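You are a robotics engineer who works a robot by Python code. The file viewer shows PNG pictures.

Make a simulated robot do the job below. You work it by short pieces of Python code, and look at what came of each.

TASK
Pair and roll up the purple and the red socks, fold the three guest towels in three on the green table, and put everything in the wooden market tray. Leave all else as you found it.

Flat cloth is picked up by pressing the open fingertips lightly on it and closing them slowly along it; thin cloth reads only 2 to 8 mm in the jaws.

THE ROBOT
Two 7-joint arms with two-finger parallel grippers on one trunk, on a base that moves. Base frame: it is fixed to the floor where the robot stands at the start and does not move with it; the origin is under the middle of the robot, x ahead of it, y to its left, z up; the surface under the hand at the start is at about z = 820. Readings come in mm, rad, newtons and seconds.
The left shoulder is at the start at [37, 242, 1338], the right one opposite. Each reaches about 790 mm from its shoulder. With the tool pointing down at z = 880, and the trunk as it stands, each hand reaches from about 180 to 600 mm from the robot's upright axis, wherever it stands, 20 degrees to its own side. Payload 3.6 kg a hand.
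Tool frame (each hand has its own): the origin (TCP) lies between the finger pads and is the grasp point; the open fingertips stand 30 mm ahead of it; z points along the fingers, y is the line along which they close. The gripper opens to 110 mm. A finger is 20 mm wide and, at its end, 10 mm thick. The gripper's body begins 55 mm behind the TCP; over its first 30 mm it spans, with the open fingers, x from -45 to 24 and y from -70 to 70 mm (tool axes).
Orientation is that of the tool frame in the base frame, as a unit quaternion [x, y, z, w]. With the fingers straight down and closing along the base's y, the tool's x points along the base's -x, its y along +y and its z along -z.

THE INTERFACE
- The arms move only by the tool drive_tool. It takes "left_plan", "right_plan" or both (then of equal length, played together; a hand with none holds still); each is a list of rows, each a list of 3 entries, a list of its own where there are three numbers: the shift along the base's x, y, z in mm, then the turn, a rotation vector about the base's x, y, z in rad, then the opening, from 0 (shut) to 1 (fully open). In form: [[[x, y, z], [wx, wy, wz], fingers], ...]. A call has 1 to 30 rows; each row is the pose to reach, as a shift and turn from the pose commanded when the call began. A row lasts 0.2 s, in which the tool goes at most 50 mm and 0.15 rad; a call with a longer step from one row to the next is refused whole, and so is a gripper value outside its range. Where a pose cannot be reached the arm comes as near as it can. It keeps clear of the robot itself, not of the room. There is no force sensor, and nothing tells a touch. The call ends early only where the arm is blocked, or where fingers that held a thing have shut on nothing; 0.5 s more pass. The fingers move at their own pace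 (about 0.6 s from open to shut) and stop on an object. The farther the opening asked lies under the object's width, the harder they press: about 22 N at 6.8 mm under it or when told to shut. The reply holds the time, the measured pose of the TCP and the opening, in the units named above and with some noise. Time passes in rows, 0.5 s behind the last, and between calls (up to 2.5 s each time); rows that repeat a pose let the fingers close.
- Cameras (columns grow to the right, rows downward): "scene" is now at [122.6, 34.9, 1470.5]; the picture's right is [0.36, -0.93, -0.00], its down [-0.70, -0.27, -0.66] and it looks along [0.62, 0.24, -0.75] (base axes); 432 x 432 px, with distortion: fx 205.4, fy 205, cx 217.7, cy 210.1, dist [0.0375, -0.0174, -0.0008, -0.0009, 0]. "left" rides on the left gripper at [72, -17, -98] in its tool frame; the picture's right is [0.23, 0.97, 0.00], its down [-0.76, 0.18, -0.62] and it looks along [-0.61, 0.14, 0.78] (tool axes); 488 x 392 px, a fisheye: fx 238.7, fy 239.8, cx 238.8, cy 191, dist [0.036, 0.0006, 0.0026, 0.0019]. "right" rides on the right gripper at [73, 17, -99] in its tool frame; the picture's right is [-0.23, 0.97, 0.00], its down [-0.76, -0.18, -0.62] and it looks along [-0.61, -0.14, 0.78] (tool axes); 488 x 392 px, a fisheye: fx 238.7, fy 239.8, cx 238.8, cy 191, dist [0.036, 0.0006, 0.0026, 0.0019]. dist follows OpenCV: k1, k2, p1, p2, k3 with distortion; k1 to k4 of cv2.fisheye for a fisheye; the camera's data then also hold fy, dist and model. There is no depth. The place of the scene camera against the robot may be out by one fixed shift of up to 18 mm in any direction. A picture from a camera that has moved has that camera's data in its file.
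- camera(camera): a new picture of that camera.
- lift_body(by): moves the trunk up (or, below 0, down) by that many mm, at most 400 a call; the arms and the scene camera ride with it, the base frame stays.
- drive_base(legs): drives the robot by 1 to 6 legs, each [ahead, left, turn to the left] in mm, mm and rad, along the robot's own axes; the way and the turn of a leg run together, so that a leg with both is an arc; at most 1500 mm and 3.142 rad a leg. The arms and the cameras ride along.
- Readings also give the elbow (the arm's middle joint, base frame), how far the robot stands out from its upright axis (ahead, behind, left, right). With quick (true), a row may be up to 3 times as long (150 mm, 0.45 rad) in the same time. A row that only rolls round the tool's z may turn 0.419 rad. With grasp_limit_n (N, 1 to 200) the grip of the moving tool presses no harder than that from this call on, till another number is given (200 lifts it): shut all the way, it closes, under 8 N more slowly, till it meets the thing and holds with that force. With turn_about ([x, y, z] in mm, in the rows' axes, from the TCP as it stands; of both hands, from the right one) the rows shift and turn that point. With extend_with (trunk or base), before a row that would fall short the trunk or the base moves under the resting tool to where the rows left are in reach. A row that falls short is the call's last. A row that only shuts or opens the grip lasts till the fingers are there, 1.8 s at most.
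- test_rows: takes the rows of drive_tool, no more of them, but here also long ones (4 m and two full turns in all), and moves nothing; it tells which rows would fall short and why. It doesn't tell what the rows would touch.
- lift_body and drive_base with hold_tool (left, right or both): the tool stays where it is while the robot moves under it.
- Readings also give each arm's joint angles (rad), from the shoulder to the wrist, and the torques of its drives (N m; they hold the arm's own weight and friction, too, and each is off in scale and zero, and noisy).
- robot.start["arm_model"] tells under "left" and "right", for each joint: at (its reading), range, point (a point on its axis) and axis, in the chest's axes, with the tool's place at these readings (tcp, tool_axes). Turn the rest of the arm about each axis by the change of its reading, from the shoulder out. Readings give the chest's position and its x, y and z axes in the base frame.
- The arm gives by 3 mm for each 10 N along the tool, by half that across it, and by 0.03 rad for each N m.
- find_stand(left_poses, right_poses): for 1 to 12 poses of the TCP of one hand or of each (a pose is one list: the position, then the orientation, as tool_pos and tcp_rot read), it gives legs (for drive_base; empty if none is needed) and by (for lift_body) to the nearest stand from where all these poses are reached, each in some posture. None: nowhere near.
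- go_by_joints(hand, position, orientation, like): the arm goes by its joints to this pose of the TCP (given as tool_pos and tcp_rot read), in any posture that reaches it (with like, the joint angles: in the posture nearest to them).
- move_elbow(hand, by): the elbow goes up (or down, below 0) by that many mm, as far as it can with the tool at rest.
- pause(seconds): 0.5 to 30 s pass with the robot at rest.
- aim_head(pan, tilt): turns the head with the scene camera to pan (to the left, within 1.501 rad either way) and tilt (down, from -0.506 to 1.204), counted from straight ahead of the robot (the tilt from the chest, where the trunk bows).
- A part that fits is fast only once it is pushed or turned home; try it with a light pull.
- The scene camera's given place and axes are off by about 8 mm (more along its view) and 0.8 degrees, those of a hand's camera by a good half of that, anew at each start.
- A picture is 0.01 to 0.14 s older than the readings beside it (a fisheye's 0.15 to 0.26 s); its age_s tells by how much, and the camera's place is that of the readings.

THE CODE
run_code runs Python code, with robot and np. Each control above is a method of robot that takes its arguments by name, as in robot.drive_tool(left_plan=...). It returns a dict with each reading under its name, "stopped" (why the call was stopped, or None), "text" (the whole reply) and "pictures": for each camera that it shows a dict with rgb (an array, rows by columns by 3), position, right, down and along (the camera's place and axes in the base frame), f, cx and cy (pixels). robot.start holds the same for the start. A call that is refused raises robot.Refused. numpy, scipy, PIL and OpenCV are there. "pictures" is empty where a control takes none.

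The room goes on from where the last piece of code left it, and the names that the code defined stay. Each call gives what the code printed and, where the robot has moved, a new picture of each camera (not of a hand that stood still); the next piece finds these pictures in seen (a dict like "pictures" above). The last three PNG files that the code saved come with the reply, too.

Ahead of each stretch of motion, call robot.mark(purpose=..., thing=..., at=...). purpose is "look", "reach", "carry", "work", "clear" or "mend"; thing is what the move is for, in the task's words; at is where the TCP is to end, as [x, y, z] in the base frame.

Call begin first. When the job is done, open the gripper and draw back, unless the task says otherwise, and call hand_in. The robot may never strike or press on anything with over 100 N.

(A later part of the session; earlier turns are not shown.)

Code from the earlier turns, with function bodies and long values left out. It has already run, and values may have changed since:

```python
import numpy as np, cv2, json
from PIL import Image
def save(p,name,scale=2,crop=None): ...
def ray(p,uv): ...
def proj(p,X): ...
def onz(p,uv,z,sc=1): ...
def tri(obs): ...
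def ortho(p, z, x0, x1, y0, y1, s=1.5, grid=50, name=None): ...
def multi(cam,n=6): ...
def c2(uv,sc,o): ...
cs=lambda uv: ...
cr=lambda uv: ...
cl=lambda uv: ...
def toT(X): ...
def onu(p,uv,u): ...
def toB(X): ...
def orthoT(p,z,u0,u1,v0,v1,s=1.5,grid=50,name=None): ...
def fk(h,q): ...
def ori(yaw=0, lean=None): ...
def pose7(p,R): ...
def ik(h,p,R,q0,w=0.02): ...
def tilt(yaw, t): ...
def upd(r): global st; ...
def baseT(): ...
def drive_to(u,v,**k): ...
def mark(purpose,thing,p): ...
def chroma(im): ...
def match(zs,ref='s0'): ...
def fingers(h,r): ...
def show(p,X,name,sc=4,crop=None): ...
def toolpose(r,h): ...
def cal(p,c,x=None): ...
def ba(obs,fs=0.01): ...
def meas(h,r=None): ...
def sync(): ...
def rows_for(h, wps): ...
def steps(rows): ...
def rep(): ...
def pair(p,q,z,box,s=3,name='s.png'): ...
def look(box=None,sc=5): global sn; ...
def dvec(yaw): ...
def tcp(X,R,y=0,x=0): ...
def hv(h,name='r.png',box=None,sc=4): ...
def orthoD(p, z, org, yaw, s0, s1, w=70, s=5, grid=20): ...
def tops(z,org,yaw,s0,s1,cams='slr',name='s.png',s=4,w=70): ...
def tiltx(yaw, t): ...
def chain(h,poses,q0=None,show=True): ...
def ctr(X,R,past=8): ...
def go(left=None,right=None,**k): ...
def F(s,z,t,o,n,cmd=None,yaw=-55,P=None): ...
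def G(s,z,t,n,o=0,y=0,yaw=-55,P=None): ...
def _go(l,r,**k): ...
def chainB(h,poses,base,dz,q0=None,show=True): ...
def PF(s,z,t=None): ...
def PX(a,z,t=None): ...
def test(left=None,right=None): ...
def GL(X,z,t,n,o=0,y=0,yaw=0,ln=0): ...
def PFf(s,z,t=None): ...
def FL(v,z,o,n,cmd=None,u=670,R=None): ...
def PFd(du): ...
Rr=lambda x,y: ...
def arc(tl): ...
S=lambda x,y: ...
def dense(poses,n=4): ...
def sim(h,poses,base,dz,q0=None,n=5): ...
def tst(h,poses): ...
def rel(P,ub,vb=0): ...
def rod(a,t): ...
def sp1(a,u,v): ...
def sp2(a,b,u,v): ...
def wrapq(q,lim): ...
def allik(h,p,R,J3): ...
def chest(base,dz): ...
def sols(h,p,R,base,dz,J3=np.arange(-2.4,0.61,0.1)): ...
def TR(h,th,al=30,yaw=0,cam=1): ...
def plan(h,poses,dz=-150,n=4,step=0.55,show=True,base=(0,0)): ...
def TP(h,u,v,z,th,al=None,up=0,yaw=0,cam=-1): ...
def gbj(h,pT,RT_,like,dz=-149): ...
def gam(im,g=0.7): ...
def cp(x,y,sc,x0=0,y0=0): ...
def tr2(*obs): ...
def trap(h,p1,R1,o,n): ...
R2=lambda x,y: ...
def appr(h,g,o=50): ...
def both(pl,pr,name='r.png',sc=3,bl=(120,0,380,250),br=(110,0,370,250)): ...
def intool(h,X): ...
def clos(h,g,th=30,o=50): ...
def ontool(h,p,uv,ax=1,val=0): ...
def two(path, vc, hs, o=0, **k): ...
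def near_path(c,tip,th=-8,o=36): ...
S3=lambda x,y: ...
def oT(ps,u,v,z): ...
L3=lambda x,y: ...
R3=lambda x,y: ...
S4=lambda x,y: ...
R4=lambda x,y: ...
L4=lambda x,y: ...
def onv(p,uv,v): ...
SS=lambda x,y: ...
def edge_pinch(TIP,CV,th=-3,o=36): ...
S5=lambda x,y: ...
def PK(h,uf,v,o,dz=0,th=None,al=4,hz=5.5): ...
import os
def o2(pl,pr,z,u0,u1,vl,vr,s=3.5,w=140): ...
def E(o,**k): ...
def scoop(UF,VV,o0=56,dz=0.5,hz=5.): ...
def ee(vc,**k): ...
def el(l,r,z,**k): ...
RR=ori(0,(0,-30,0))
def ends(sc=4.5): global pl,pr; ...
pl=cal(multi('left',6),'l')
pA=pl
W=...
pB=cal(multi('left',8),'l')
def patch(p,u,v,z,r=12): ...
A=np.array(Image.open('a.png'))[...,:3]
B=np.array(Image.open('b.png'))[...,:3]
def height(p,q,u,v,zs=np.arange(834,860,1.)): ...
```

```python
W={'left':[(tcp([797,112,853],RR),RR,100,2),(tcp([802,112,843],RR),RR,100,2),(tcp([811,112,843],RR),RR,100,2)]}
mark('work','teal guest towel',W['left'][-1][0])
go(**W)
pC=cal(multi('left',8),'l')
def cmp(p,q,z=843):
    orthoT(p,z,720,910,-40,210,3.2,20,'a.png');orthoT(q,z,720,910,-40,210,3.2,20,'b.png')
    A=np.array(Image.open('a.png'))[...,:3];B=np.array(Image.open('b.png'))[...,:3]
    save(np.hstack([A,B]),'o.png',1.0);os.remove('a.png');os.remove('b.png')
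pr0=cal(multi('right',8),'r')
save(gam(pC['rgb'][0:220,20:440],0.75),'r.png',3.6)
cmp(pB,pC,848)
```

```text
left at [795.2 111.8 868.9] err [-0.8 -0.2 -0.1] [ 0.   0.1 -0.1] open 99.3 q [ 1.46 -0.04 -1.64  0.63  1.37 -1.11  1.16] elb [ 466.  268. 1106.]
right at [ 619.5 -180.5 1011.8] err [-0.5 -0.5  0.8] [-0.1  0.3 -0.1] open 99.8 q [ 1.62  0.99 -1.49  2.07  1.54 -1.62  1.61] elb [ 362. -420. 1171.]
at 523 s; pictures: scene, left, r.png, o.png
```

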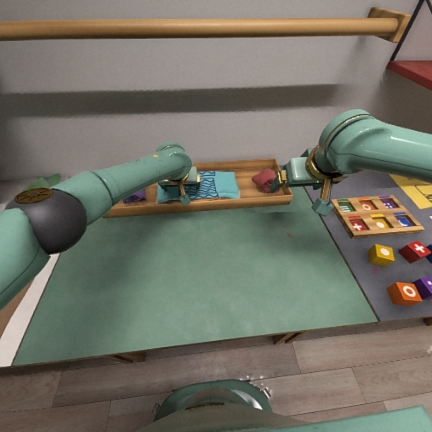

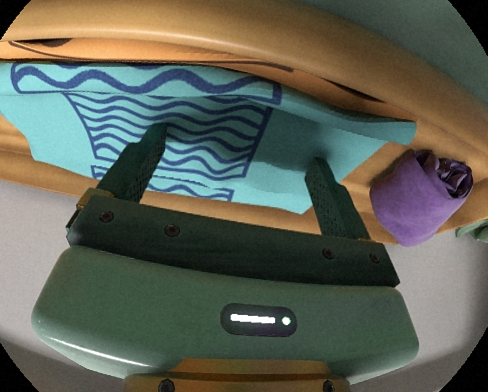

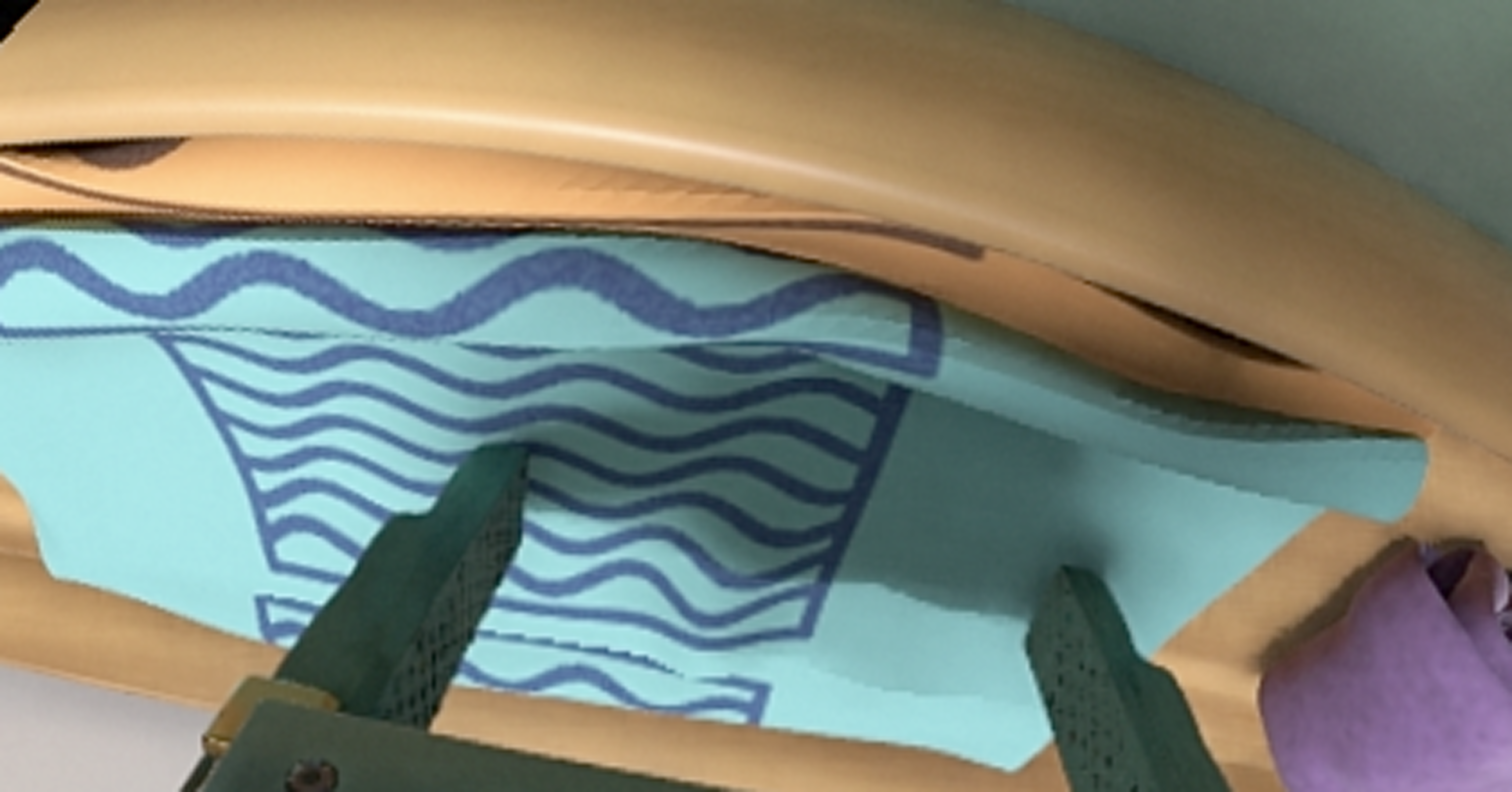

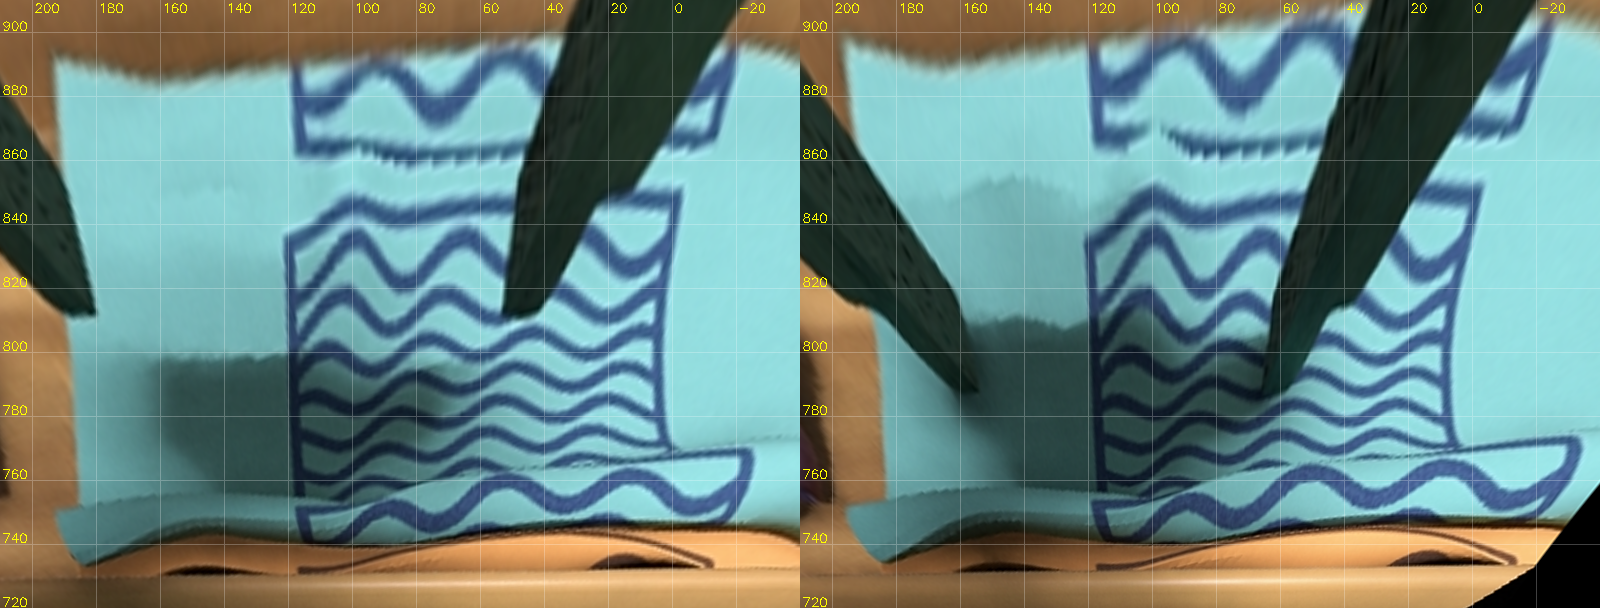

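```python
R2=ori(0,(0,-33,0));R3=ori(0,(0,-36,0))
W={'left':[(tcp([811.5,112,841],RR),RR,100,1),(tcp([821,112,841.4],R2),R2,100,3)]}
test(**W)
go(**W)
pD=cal(multi('left',8),'l');pr1=cal(multi('right',8),'r')
save(np.hstack([gam(p['rgb'][60:170,300:488],0.7) for p in(pr0,pr1)]),'l.png',4.5)
save(gam(pD['rgb'][0:220,20:440],0.75),'r.png',3.6)
cmp(pC,pD,848)
```

```text
every row is in reach
left at [804.1 111.9 866.8] err [-0.6 -0.1  0.2] [ 0.2  0.1 -0. ] open 99.3 q [ 1.45 -0.06 -1.66  0.59  1.31 -1.05  1.16] elb [ 465.  262. 1103.]
right at [ 619.4 -180.5 1011.8] err [-0.6 -0.5  0.8] [-0.1  0.3 -0.1] open 99.8 q [ 1.62  0.99 -1.49  2.07  1.54 -1.62  1.61] elb [ 362. -420. 1171.]
at 524 s; pictures: scene, left, l.png, r.png, o.png
```

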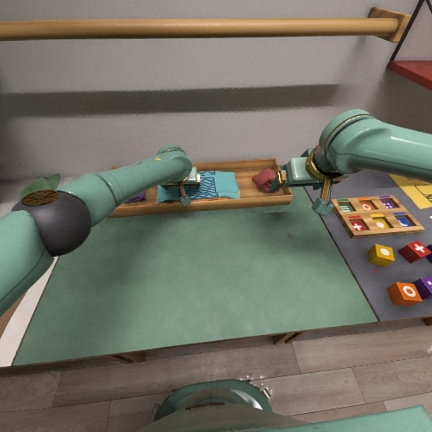

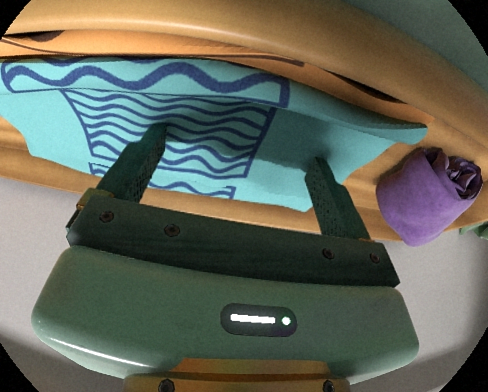

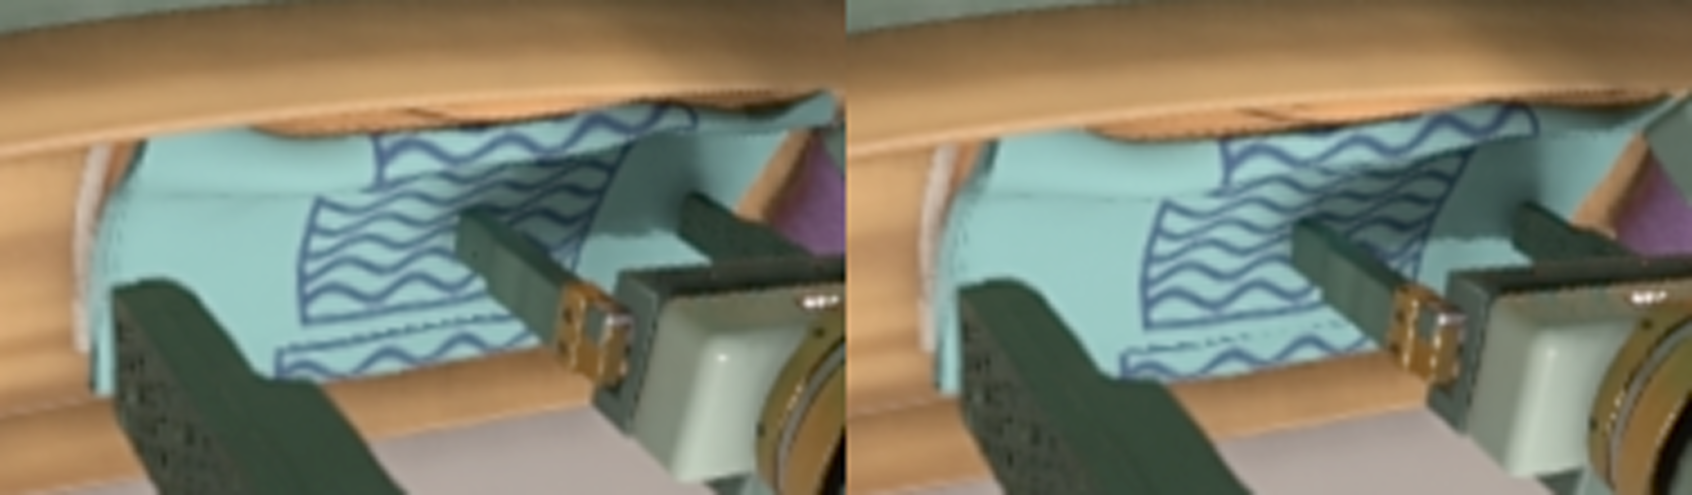

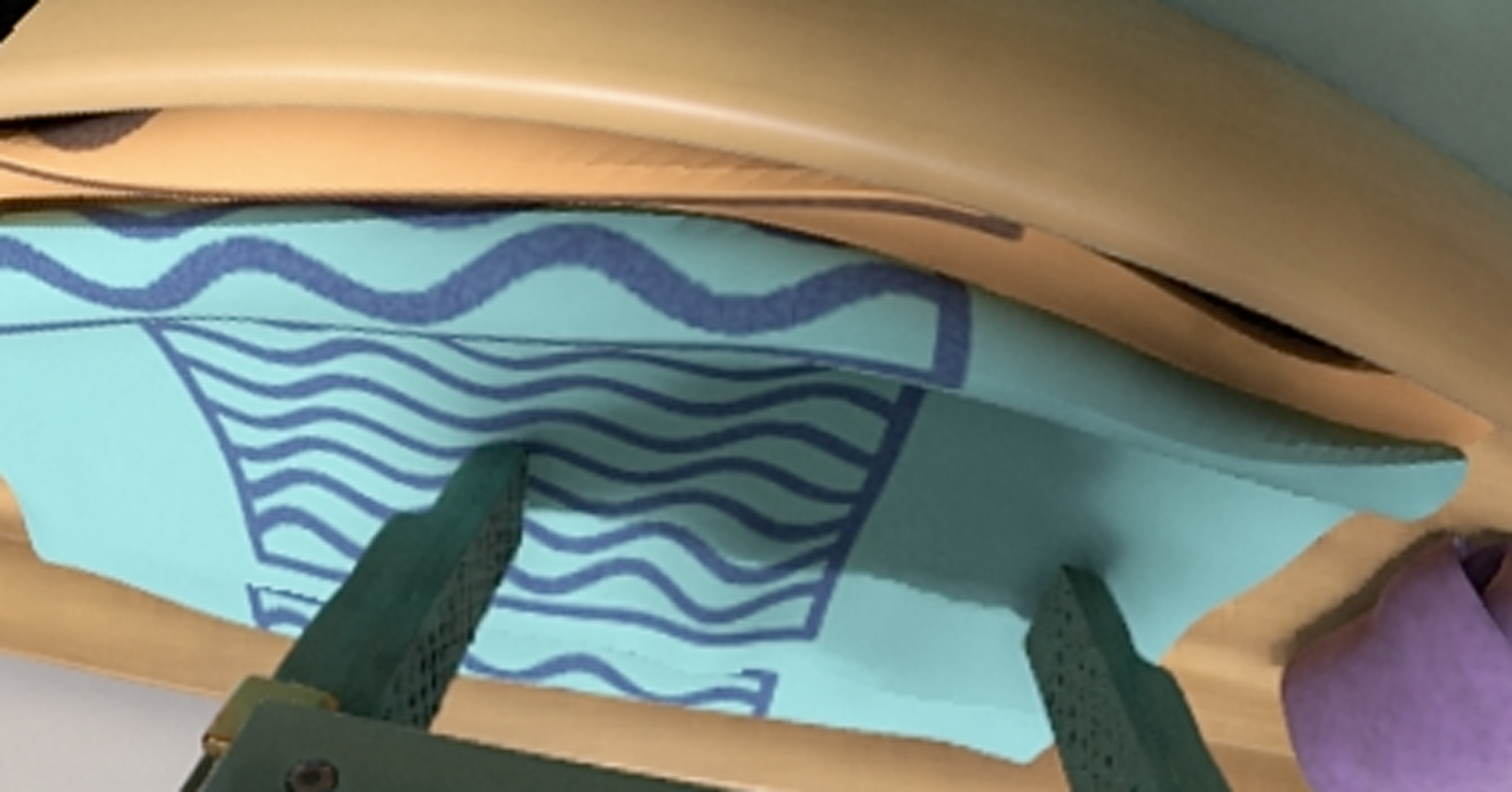

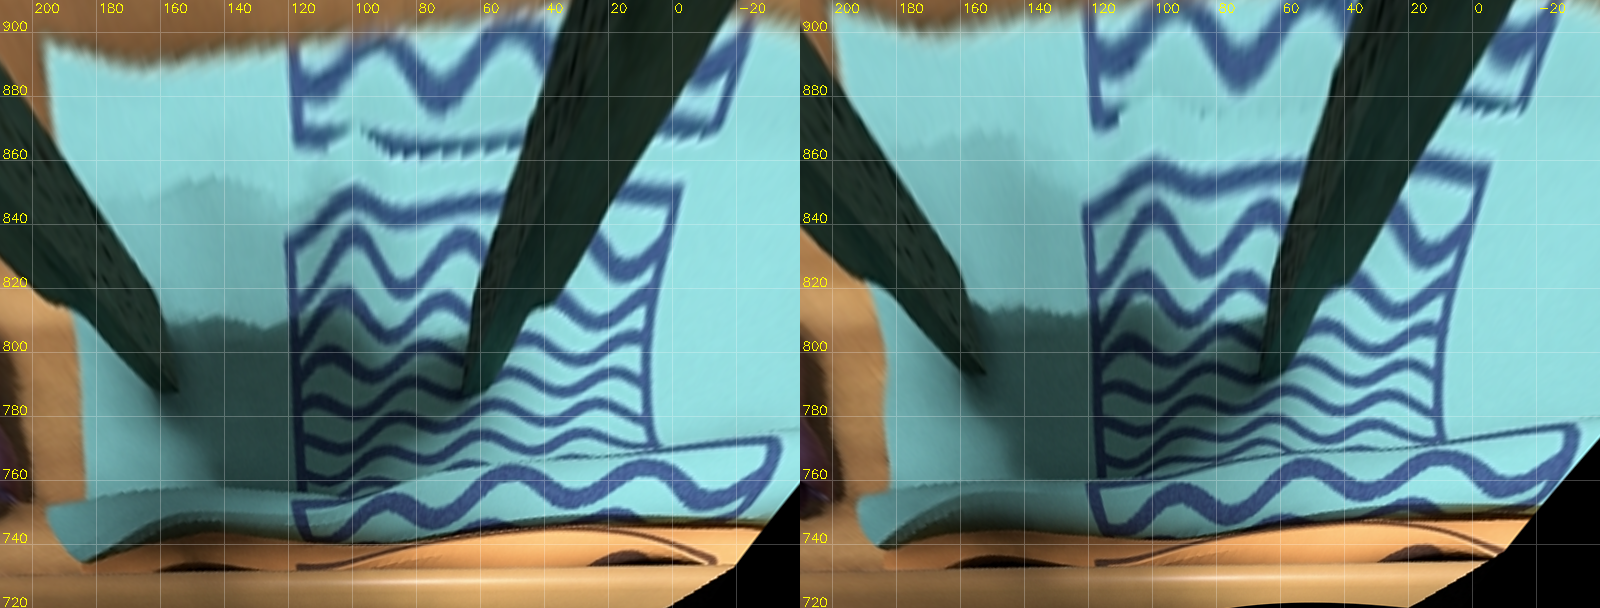

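```python
sn=multi('scene',8);save(gam(sn['rgb'][160:215,140:250],0.8),'s.png',13)
save(np.hstack([gam(p['rgb'][60:190,270:460],0.7) for p in(pC,pD)]),'r.png',4.6)
for p in(pB,pC,pD): print(toT(p['position']).round())
print('ridge C',toT(onv(pC,cp(940,375,3.6,20,0),115)).round() if False else '')
```

```text
[652.  94. 956.]
[676.  94. 923.]
[682.  94. 914.]
ridge C 
at 524 s; pictures: s.png, r.png
```

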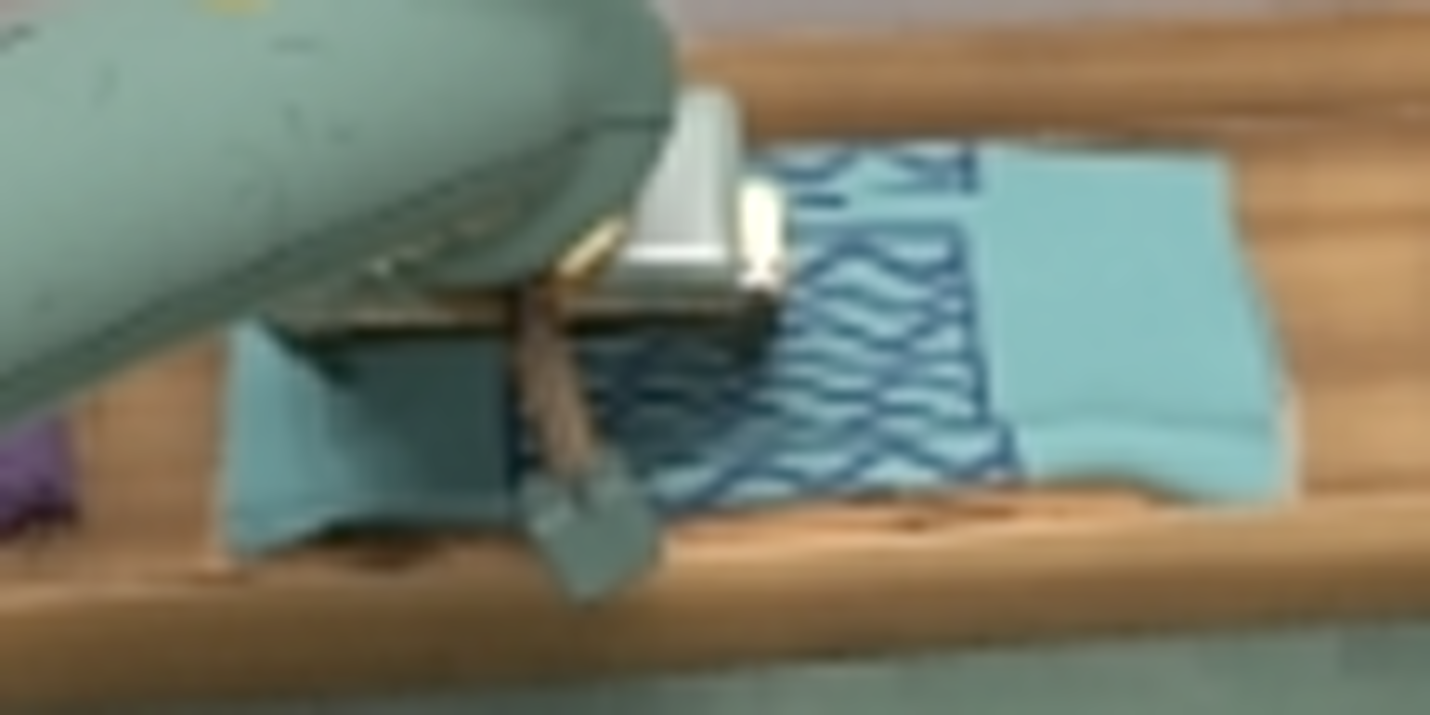

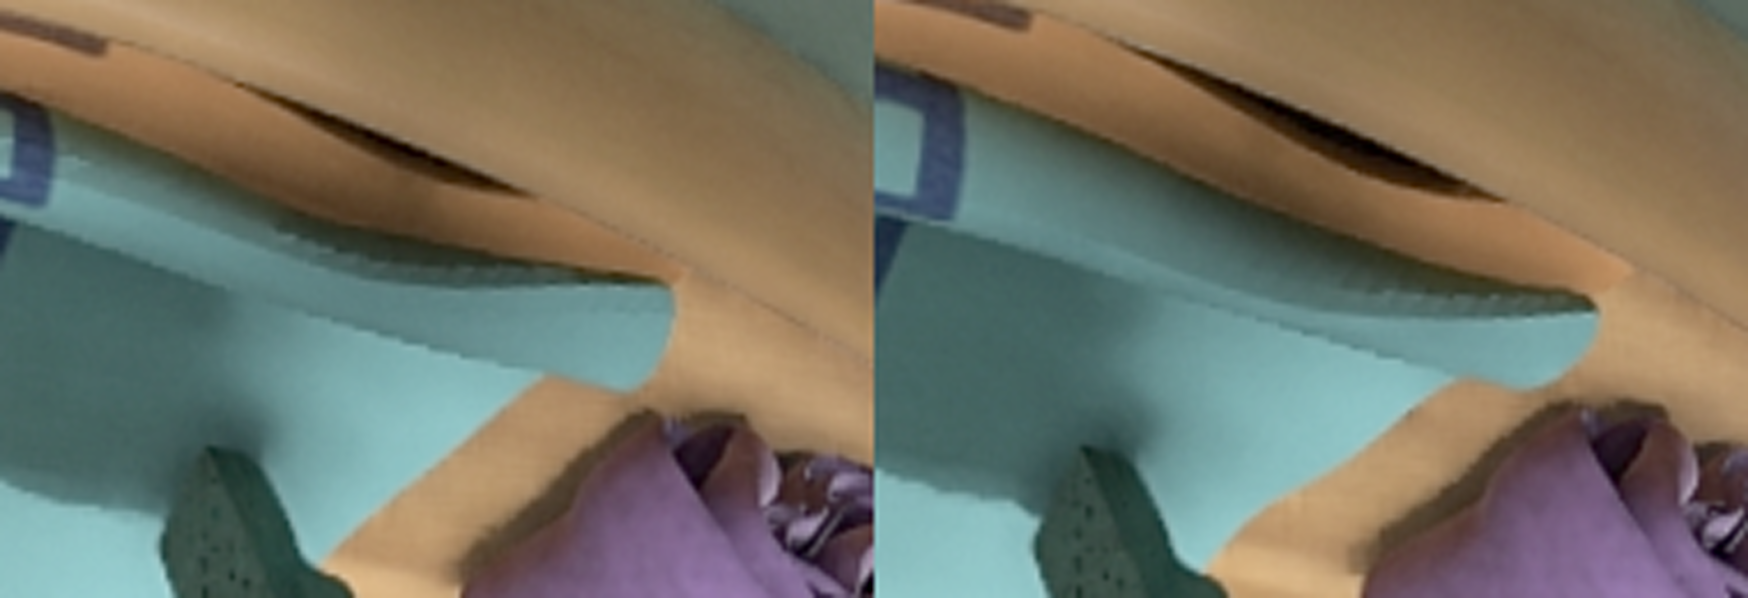

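```python
W={'left':[(tcp([830,112,842.5],R3),R3,100,3)]}
test(**W)
go(**W,quiet=True)
W={'left':[(tcp([828,112,852],R3),R3,100,1),(tcp([810,120,885],R2),R2,100,2),(tcp([745,165,945],RR),RR,100,3),(tcp([680,205,975],RR),RR,100,3)]}
mark('clear','teal guest towel',W['left'][-1][0])
go(**W)
pE=cal(multi('left',8),'l');pr=cal(multi('right',8),'r')
save(gam(pE['rgb'][20:200,30:370][::-1,::-1],0.8),'l.png',4.8)
look((90,140,310,230),7.5)
ps=cal(sn,'s');orthoT(ps,850,690,940,-270,390,2.4,20,'o.png')
```

```text
every row is in reach
left at [ 664.4  205.2 1001. ] err [-0.6  0.2  0. ] [-0.1  0.  -0.1] open 99.3 q [ 1.77  0.6  -1.71  1.81  1.53 -1.53  1.75] elb [ 439.  463. 1199.]
right at [ 619.5 -180.6 1011.7] err [-0.5 -0.6  0.7] [-0.1  0.3 -0.1] open 99.8 q [ 1.61  0.99 -1.49  2.07  1.54 -1.62  1.61] elb [ 362. -419. 1171.]
at 527 s; pictures: scene, left, l.png, s.png, o.png
```

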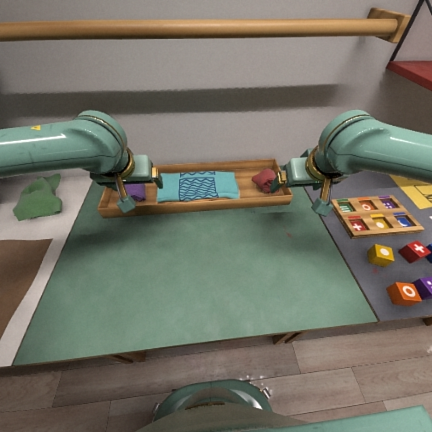

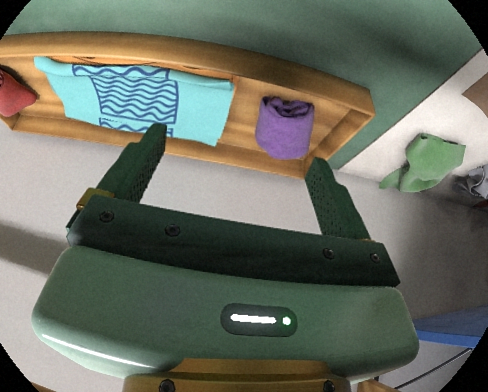

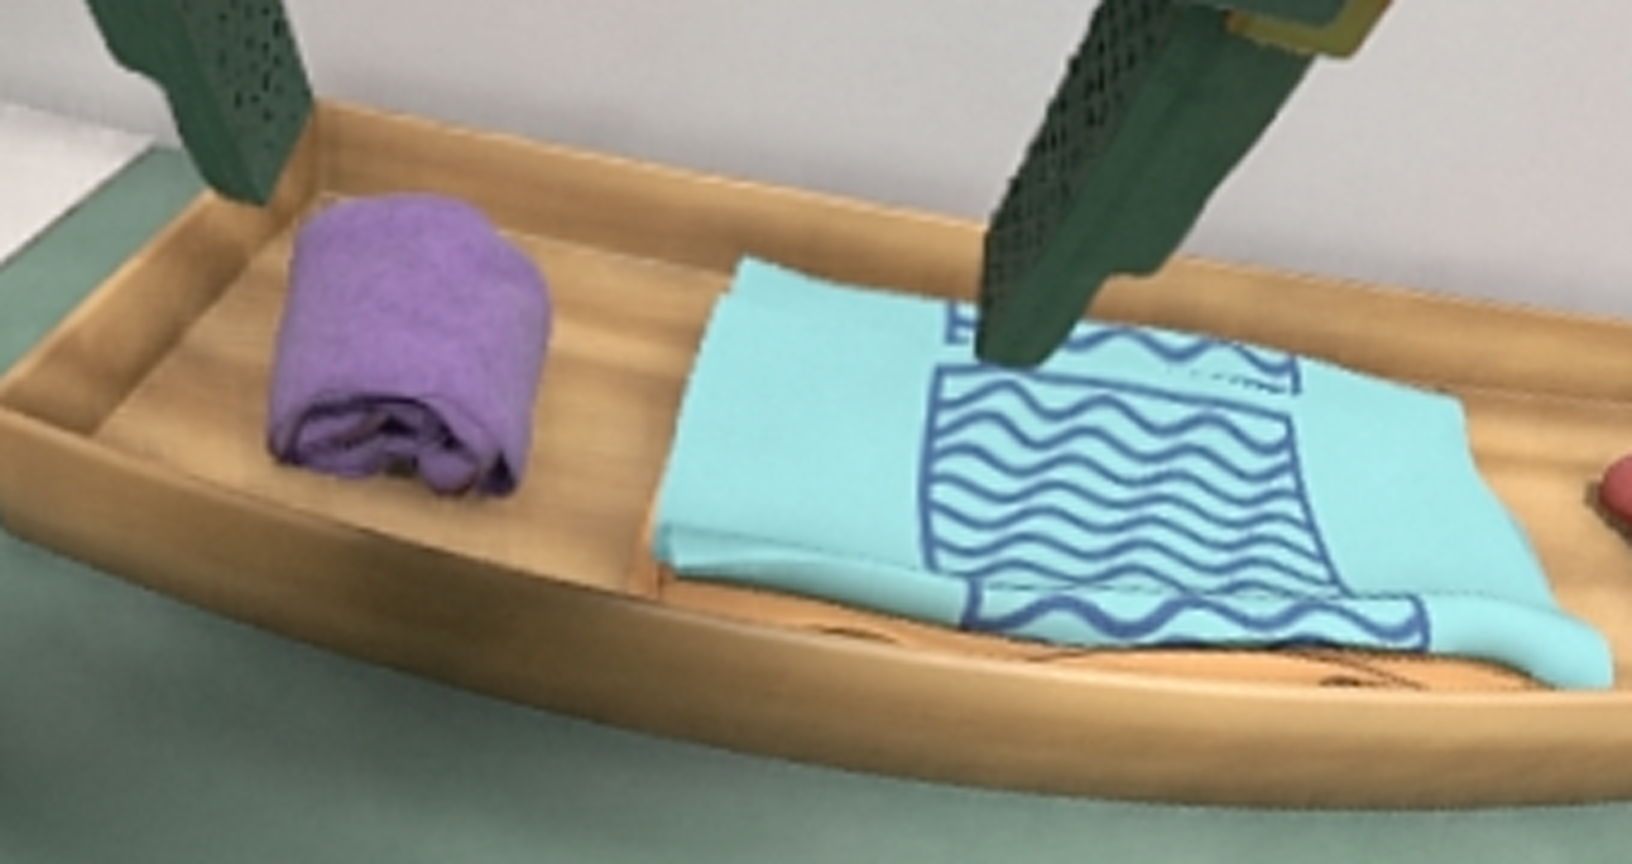

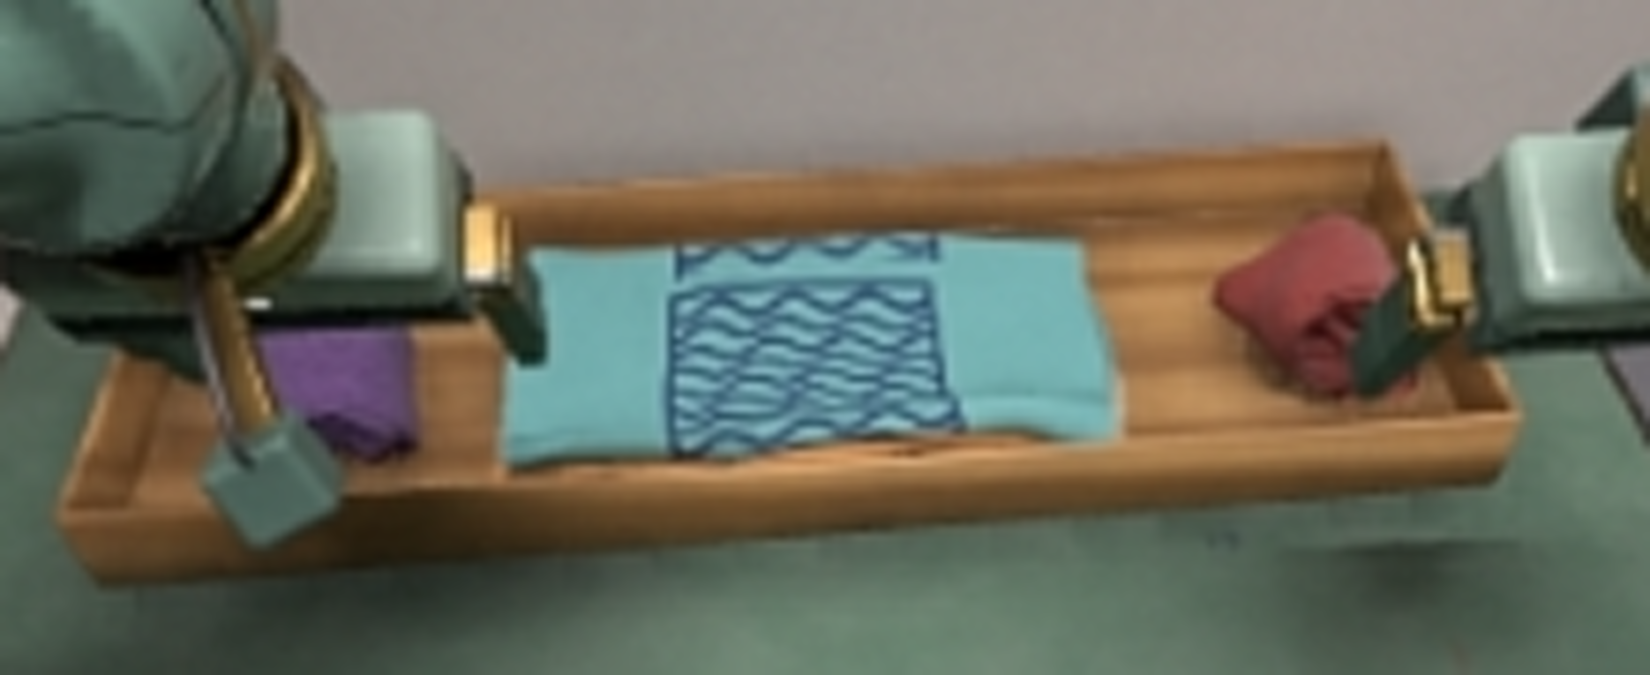

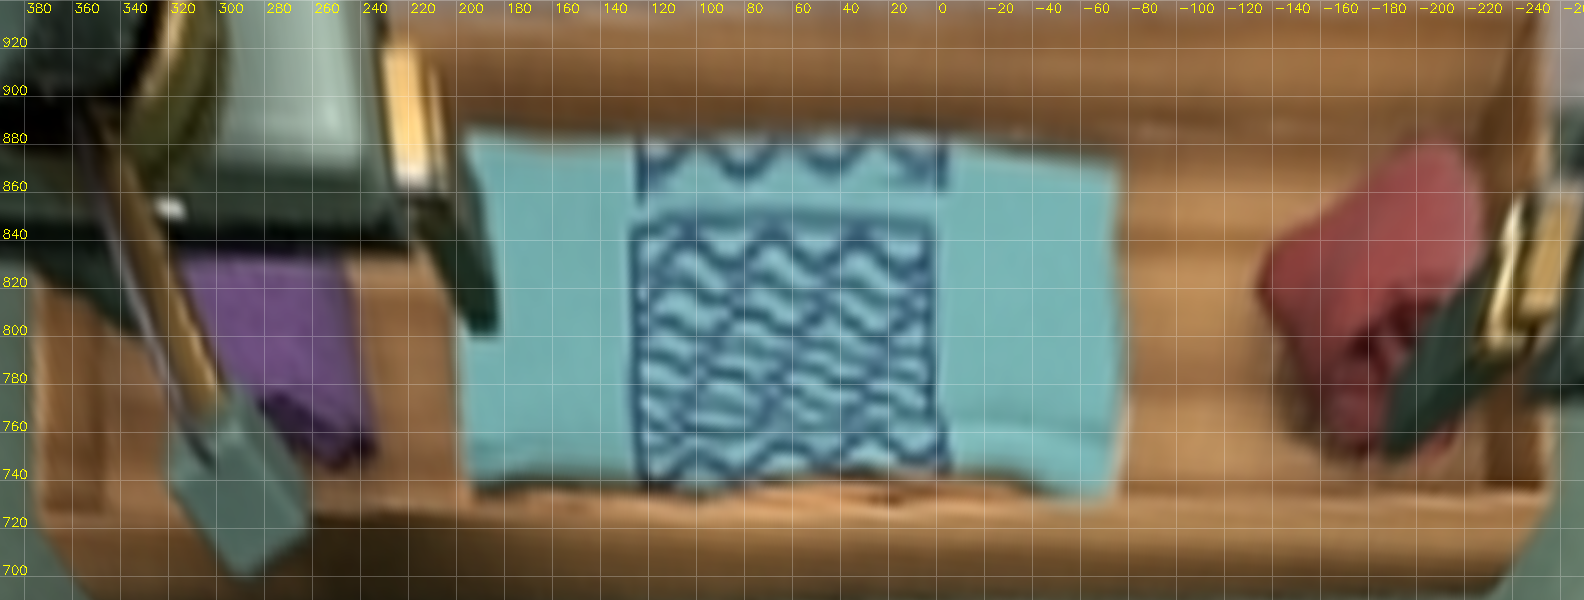

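```python
s0=robot.start['pictures']['scene']['rgb'];sn=multi('scene',6)
save(np.hstack([gam(s0,0.85),gam(sn['rgb'],0.85)]),'s.png',2.1)
save(np.hstack([gam(pr['rgb'][40:200,170:400][::-1,::-1],0.6),gam(pE['rgb'][60:220,258:488][::-1,::-1],0.75)]),'r.png',3.8)
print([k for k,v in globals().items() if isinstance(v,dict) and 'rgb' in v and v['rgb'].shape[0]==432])
```

```text
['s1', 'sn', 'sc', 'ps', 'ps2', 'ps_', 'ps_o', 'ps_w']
at 527 s; pictures: s.png, r.png
```

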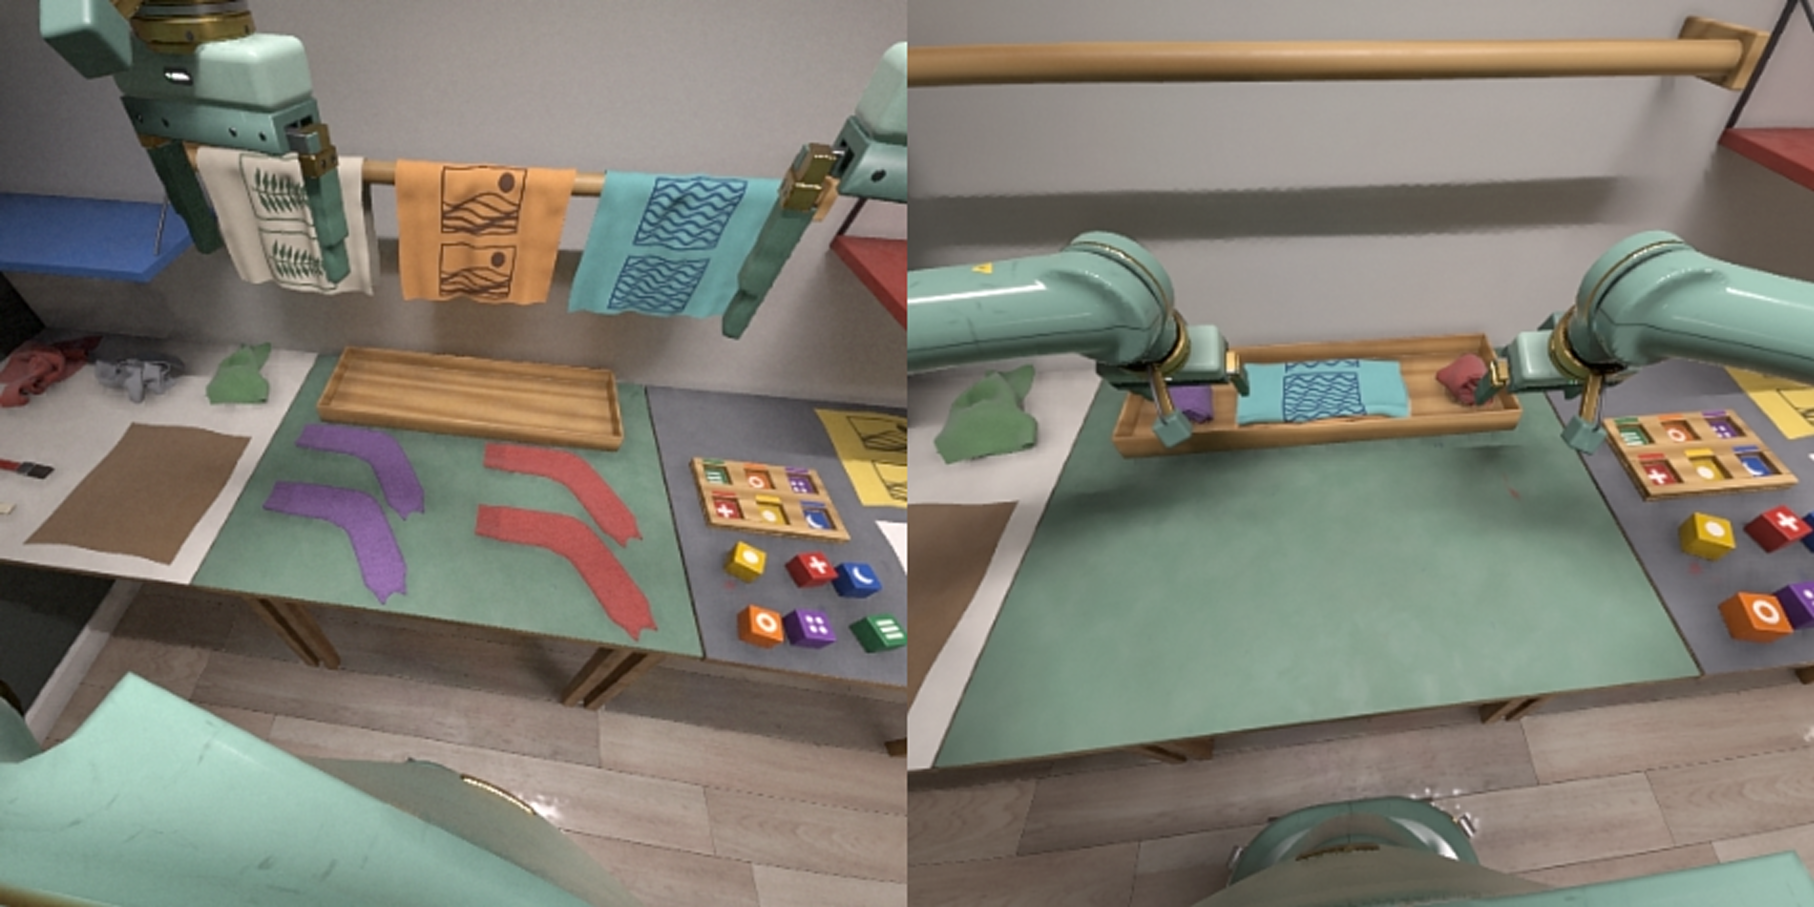

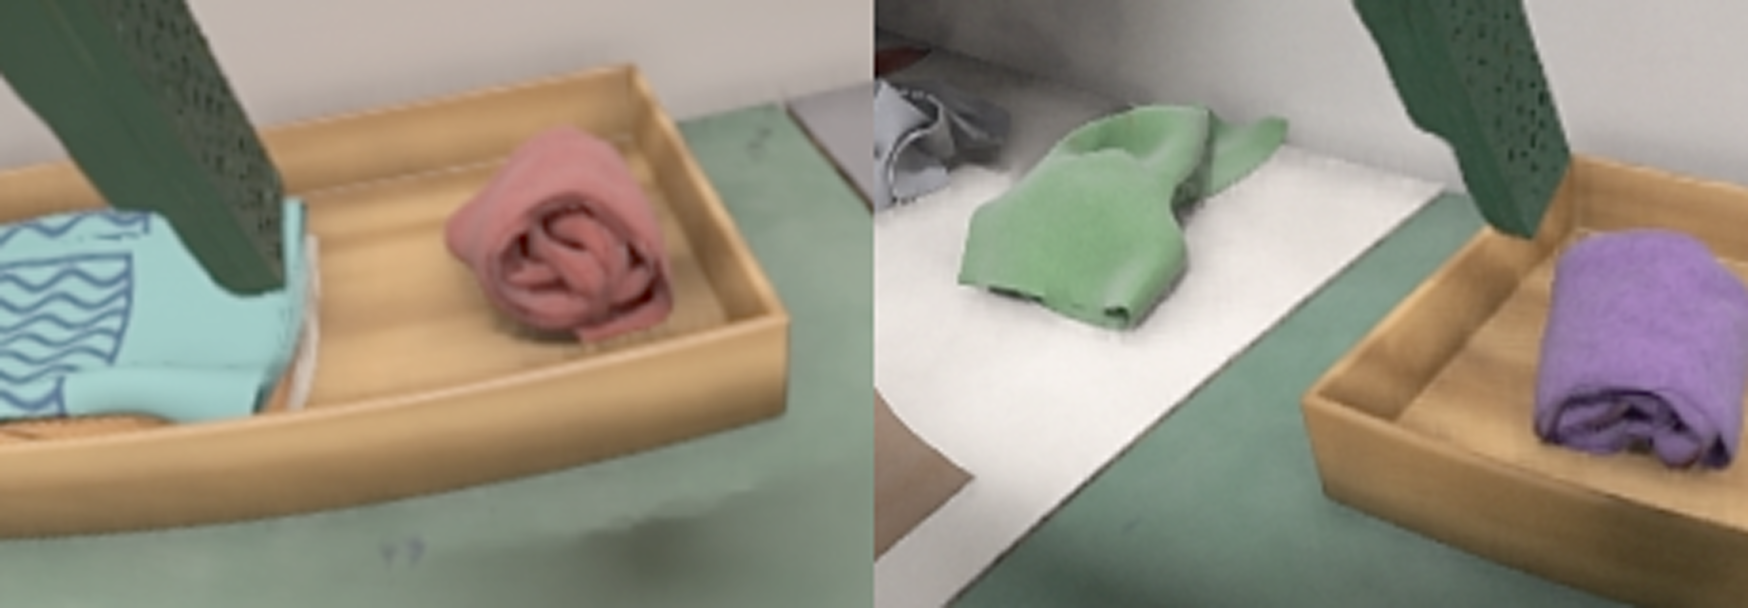

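Request:
hand_in()

```text
Handed in.
```

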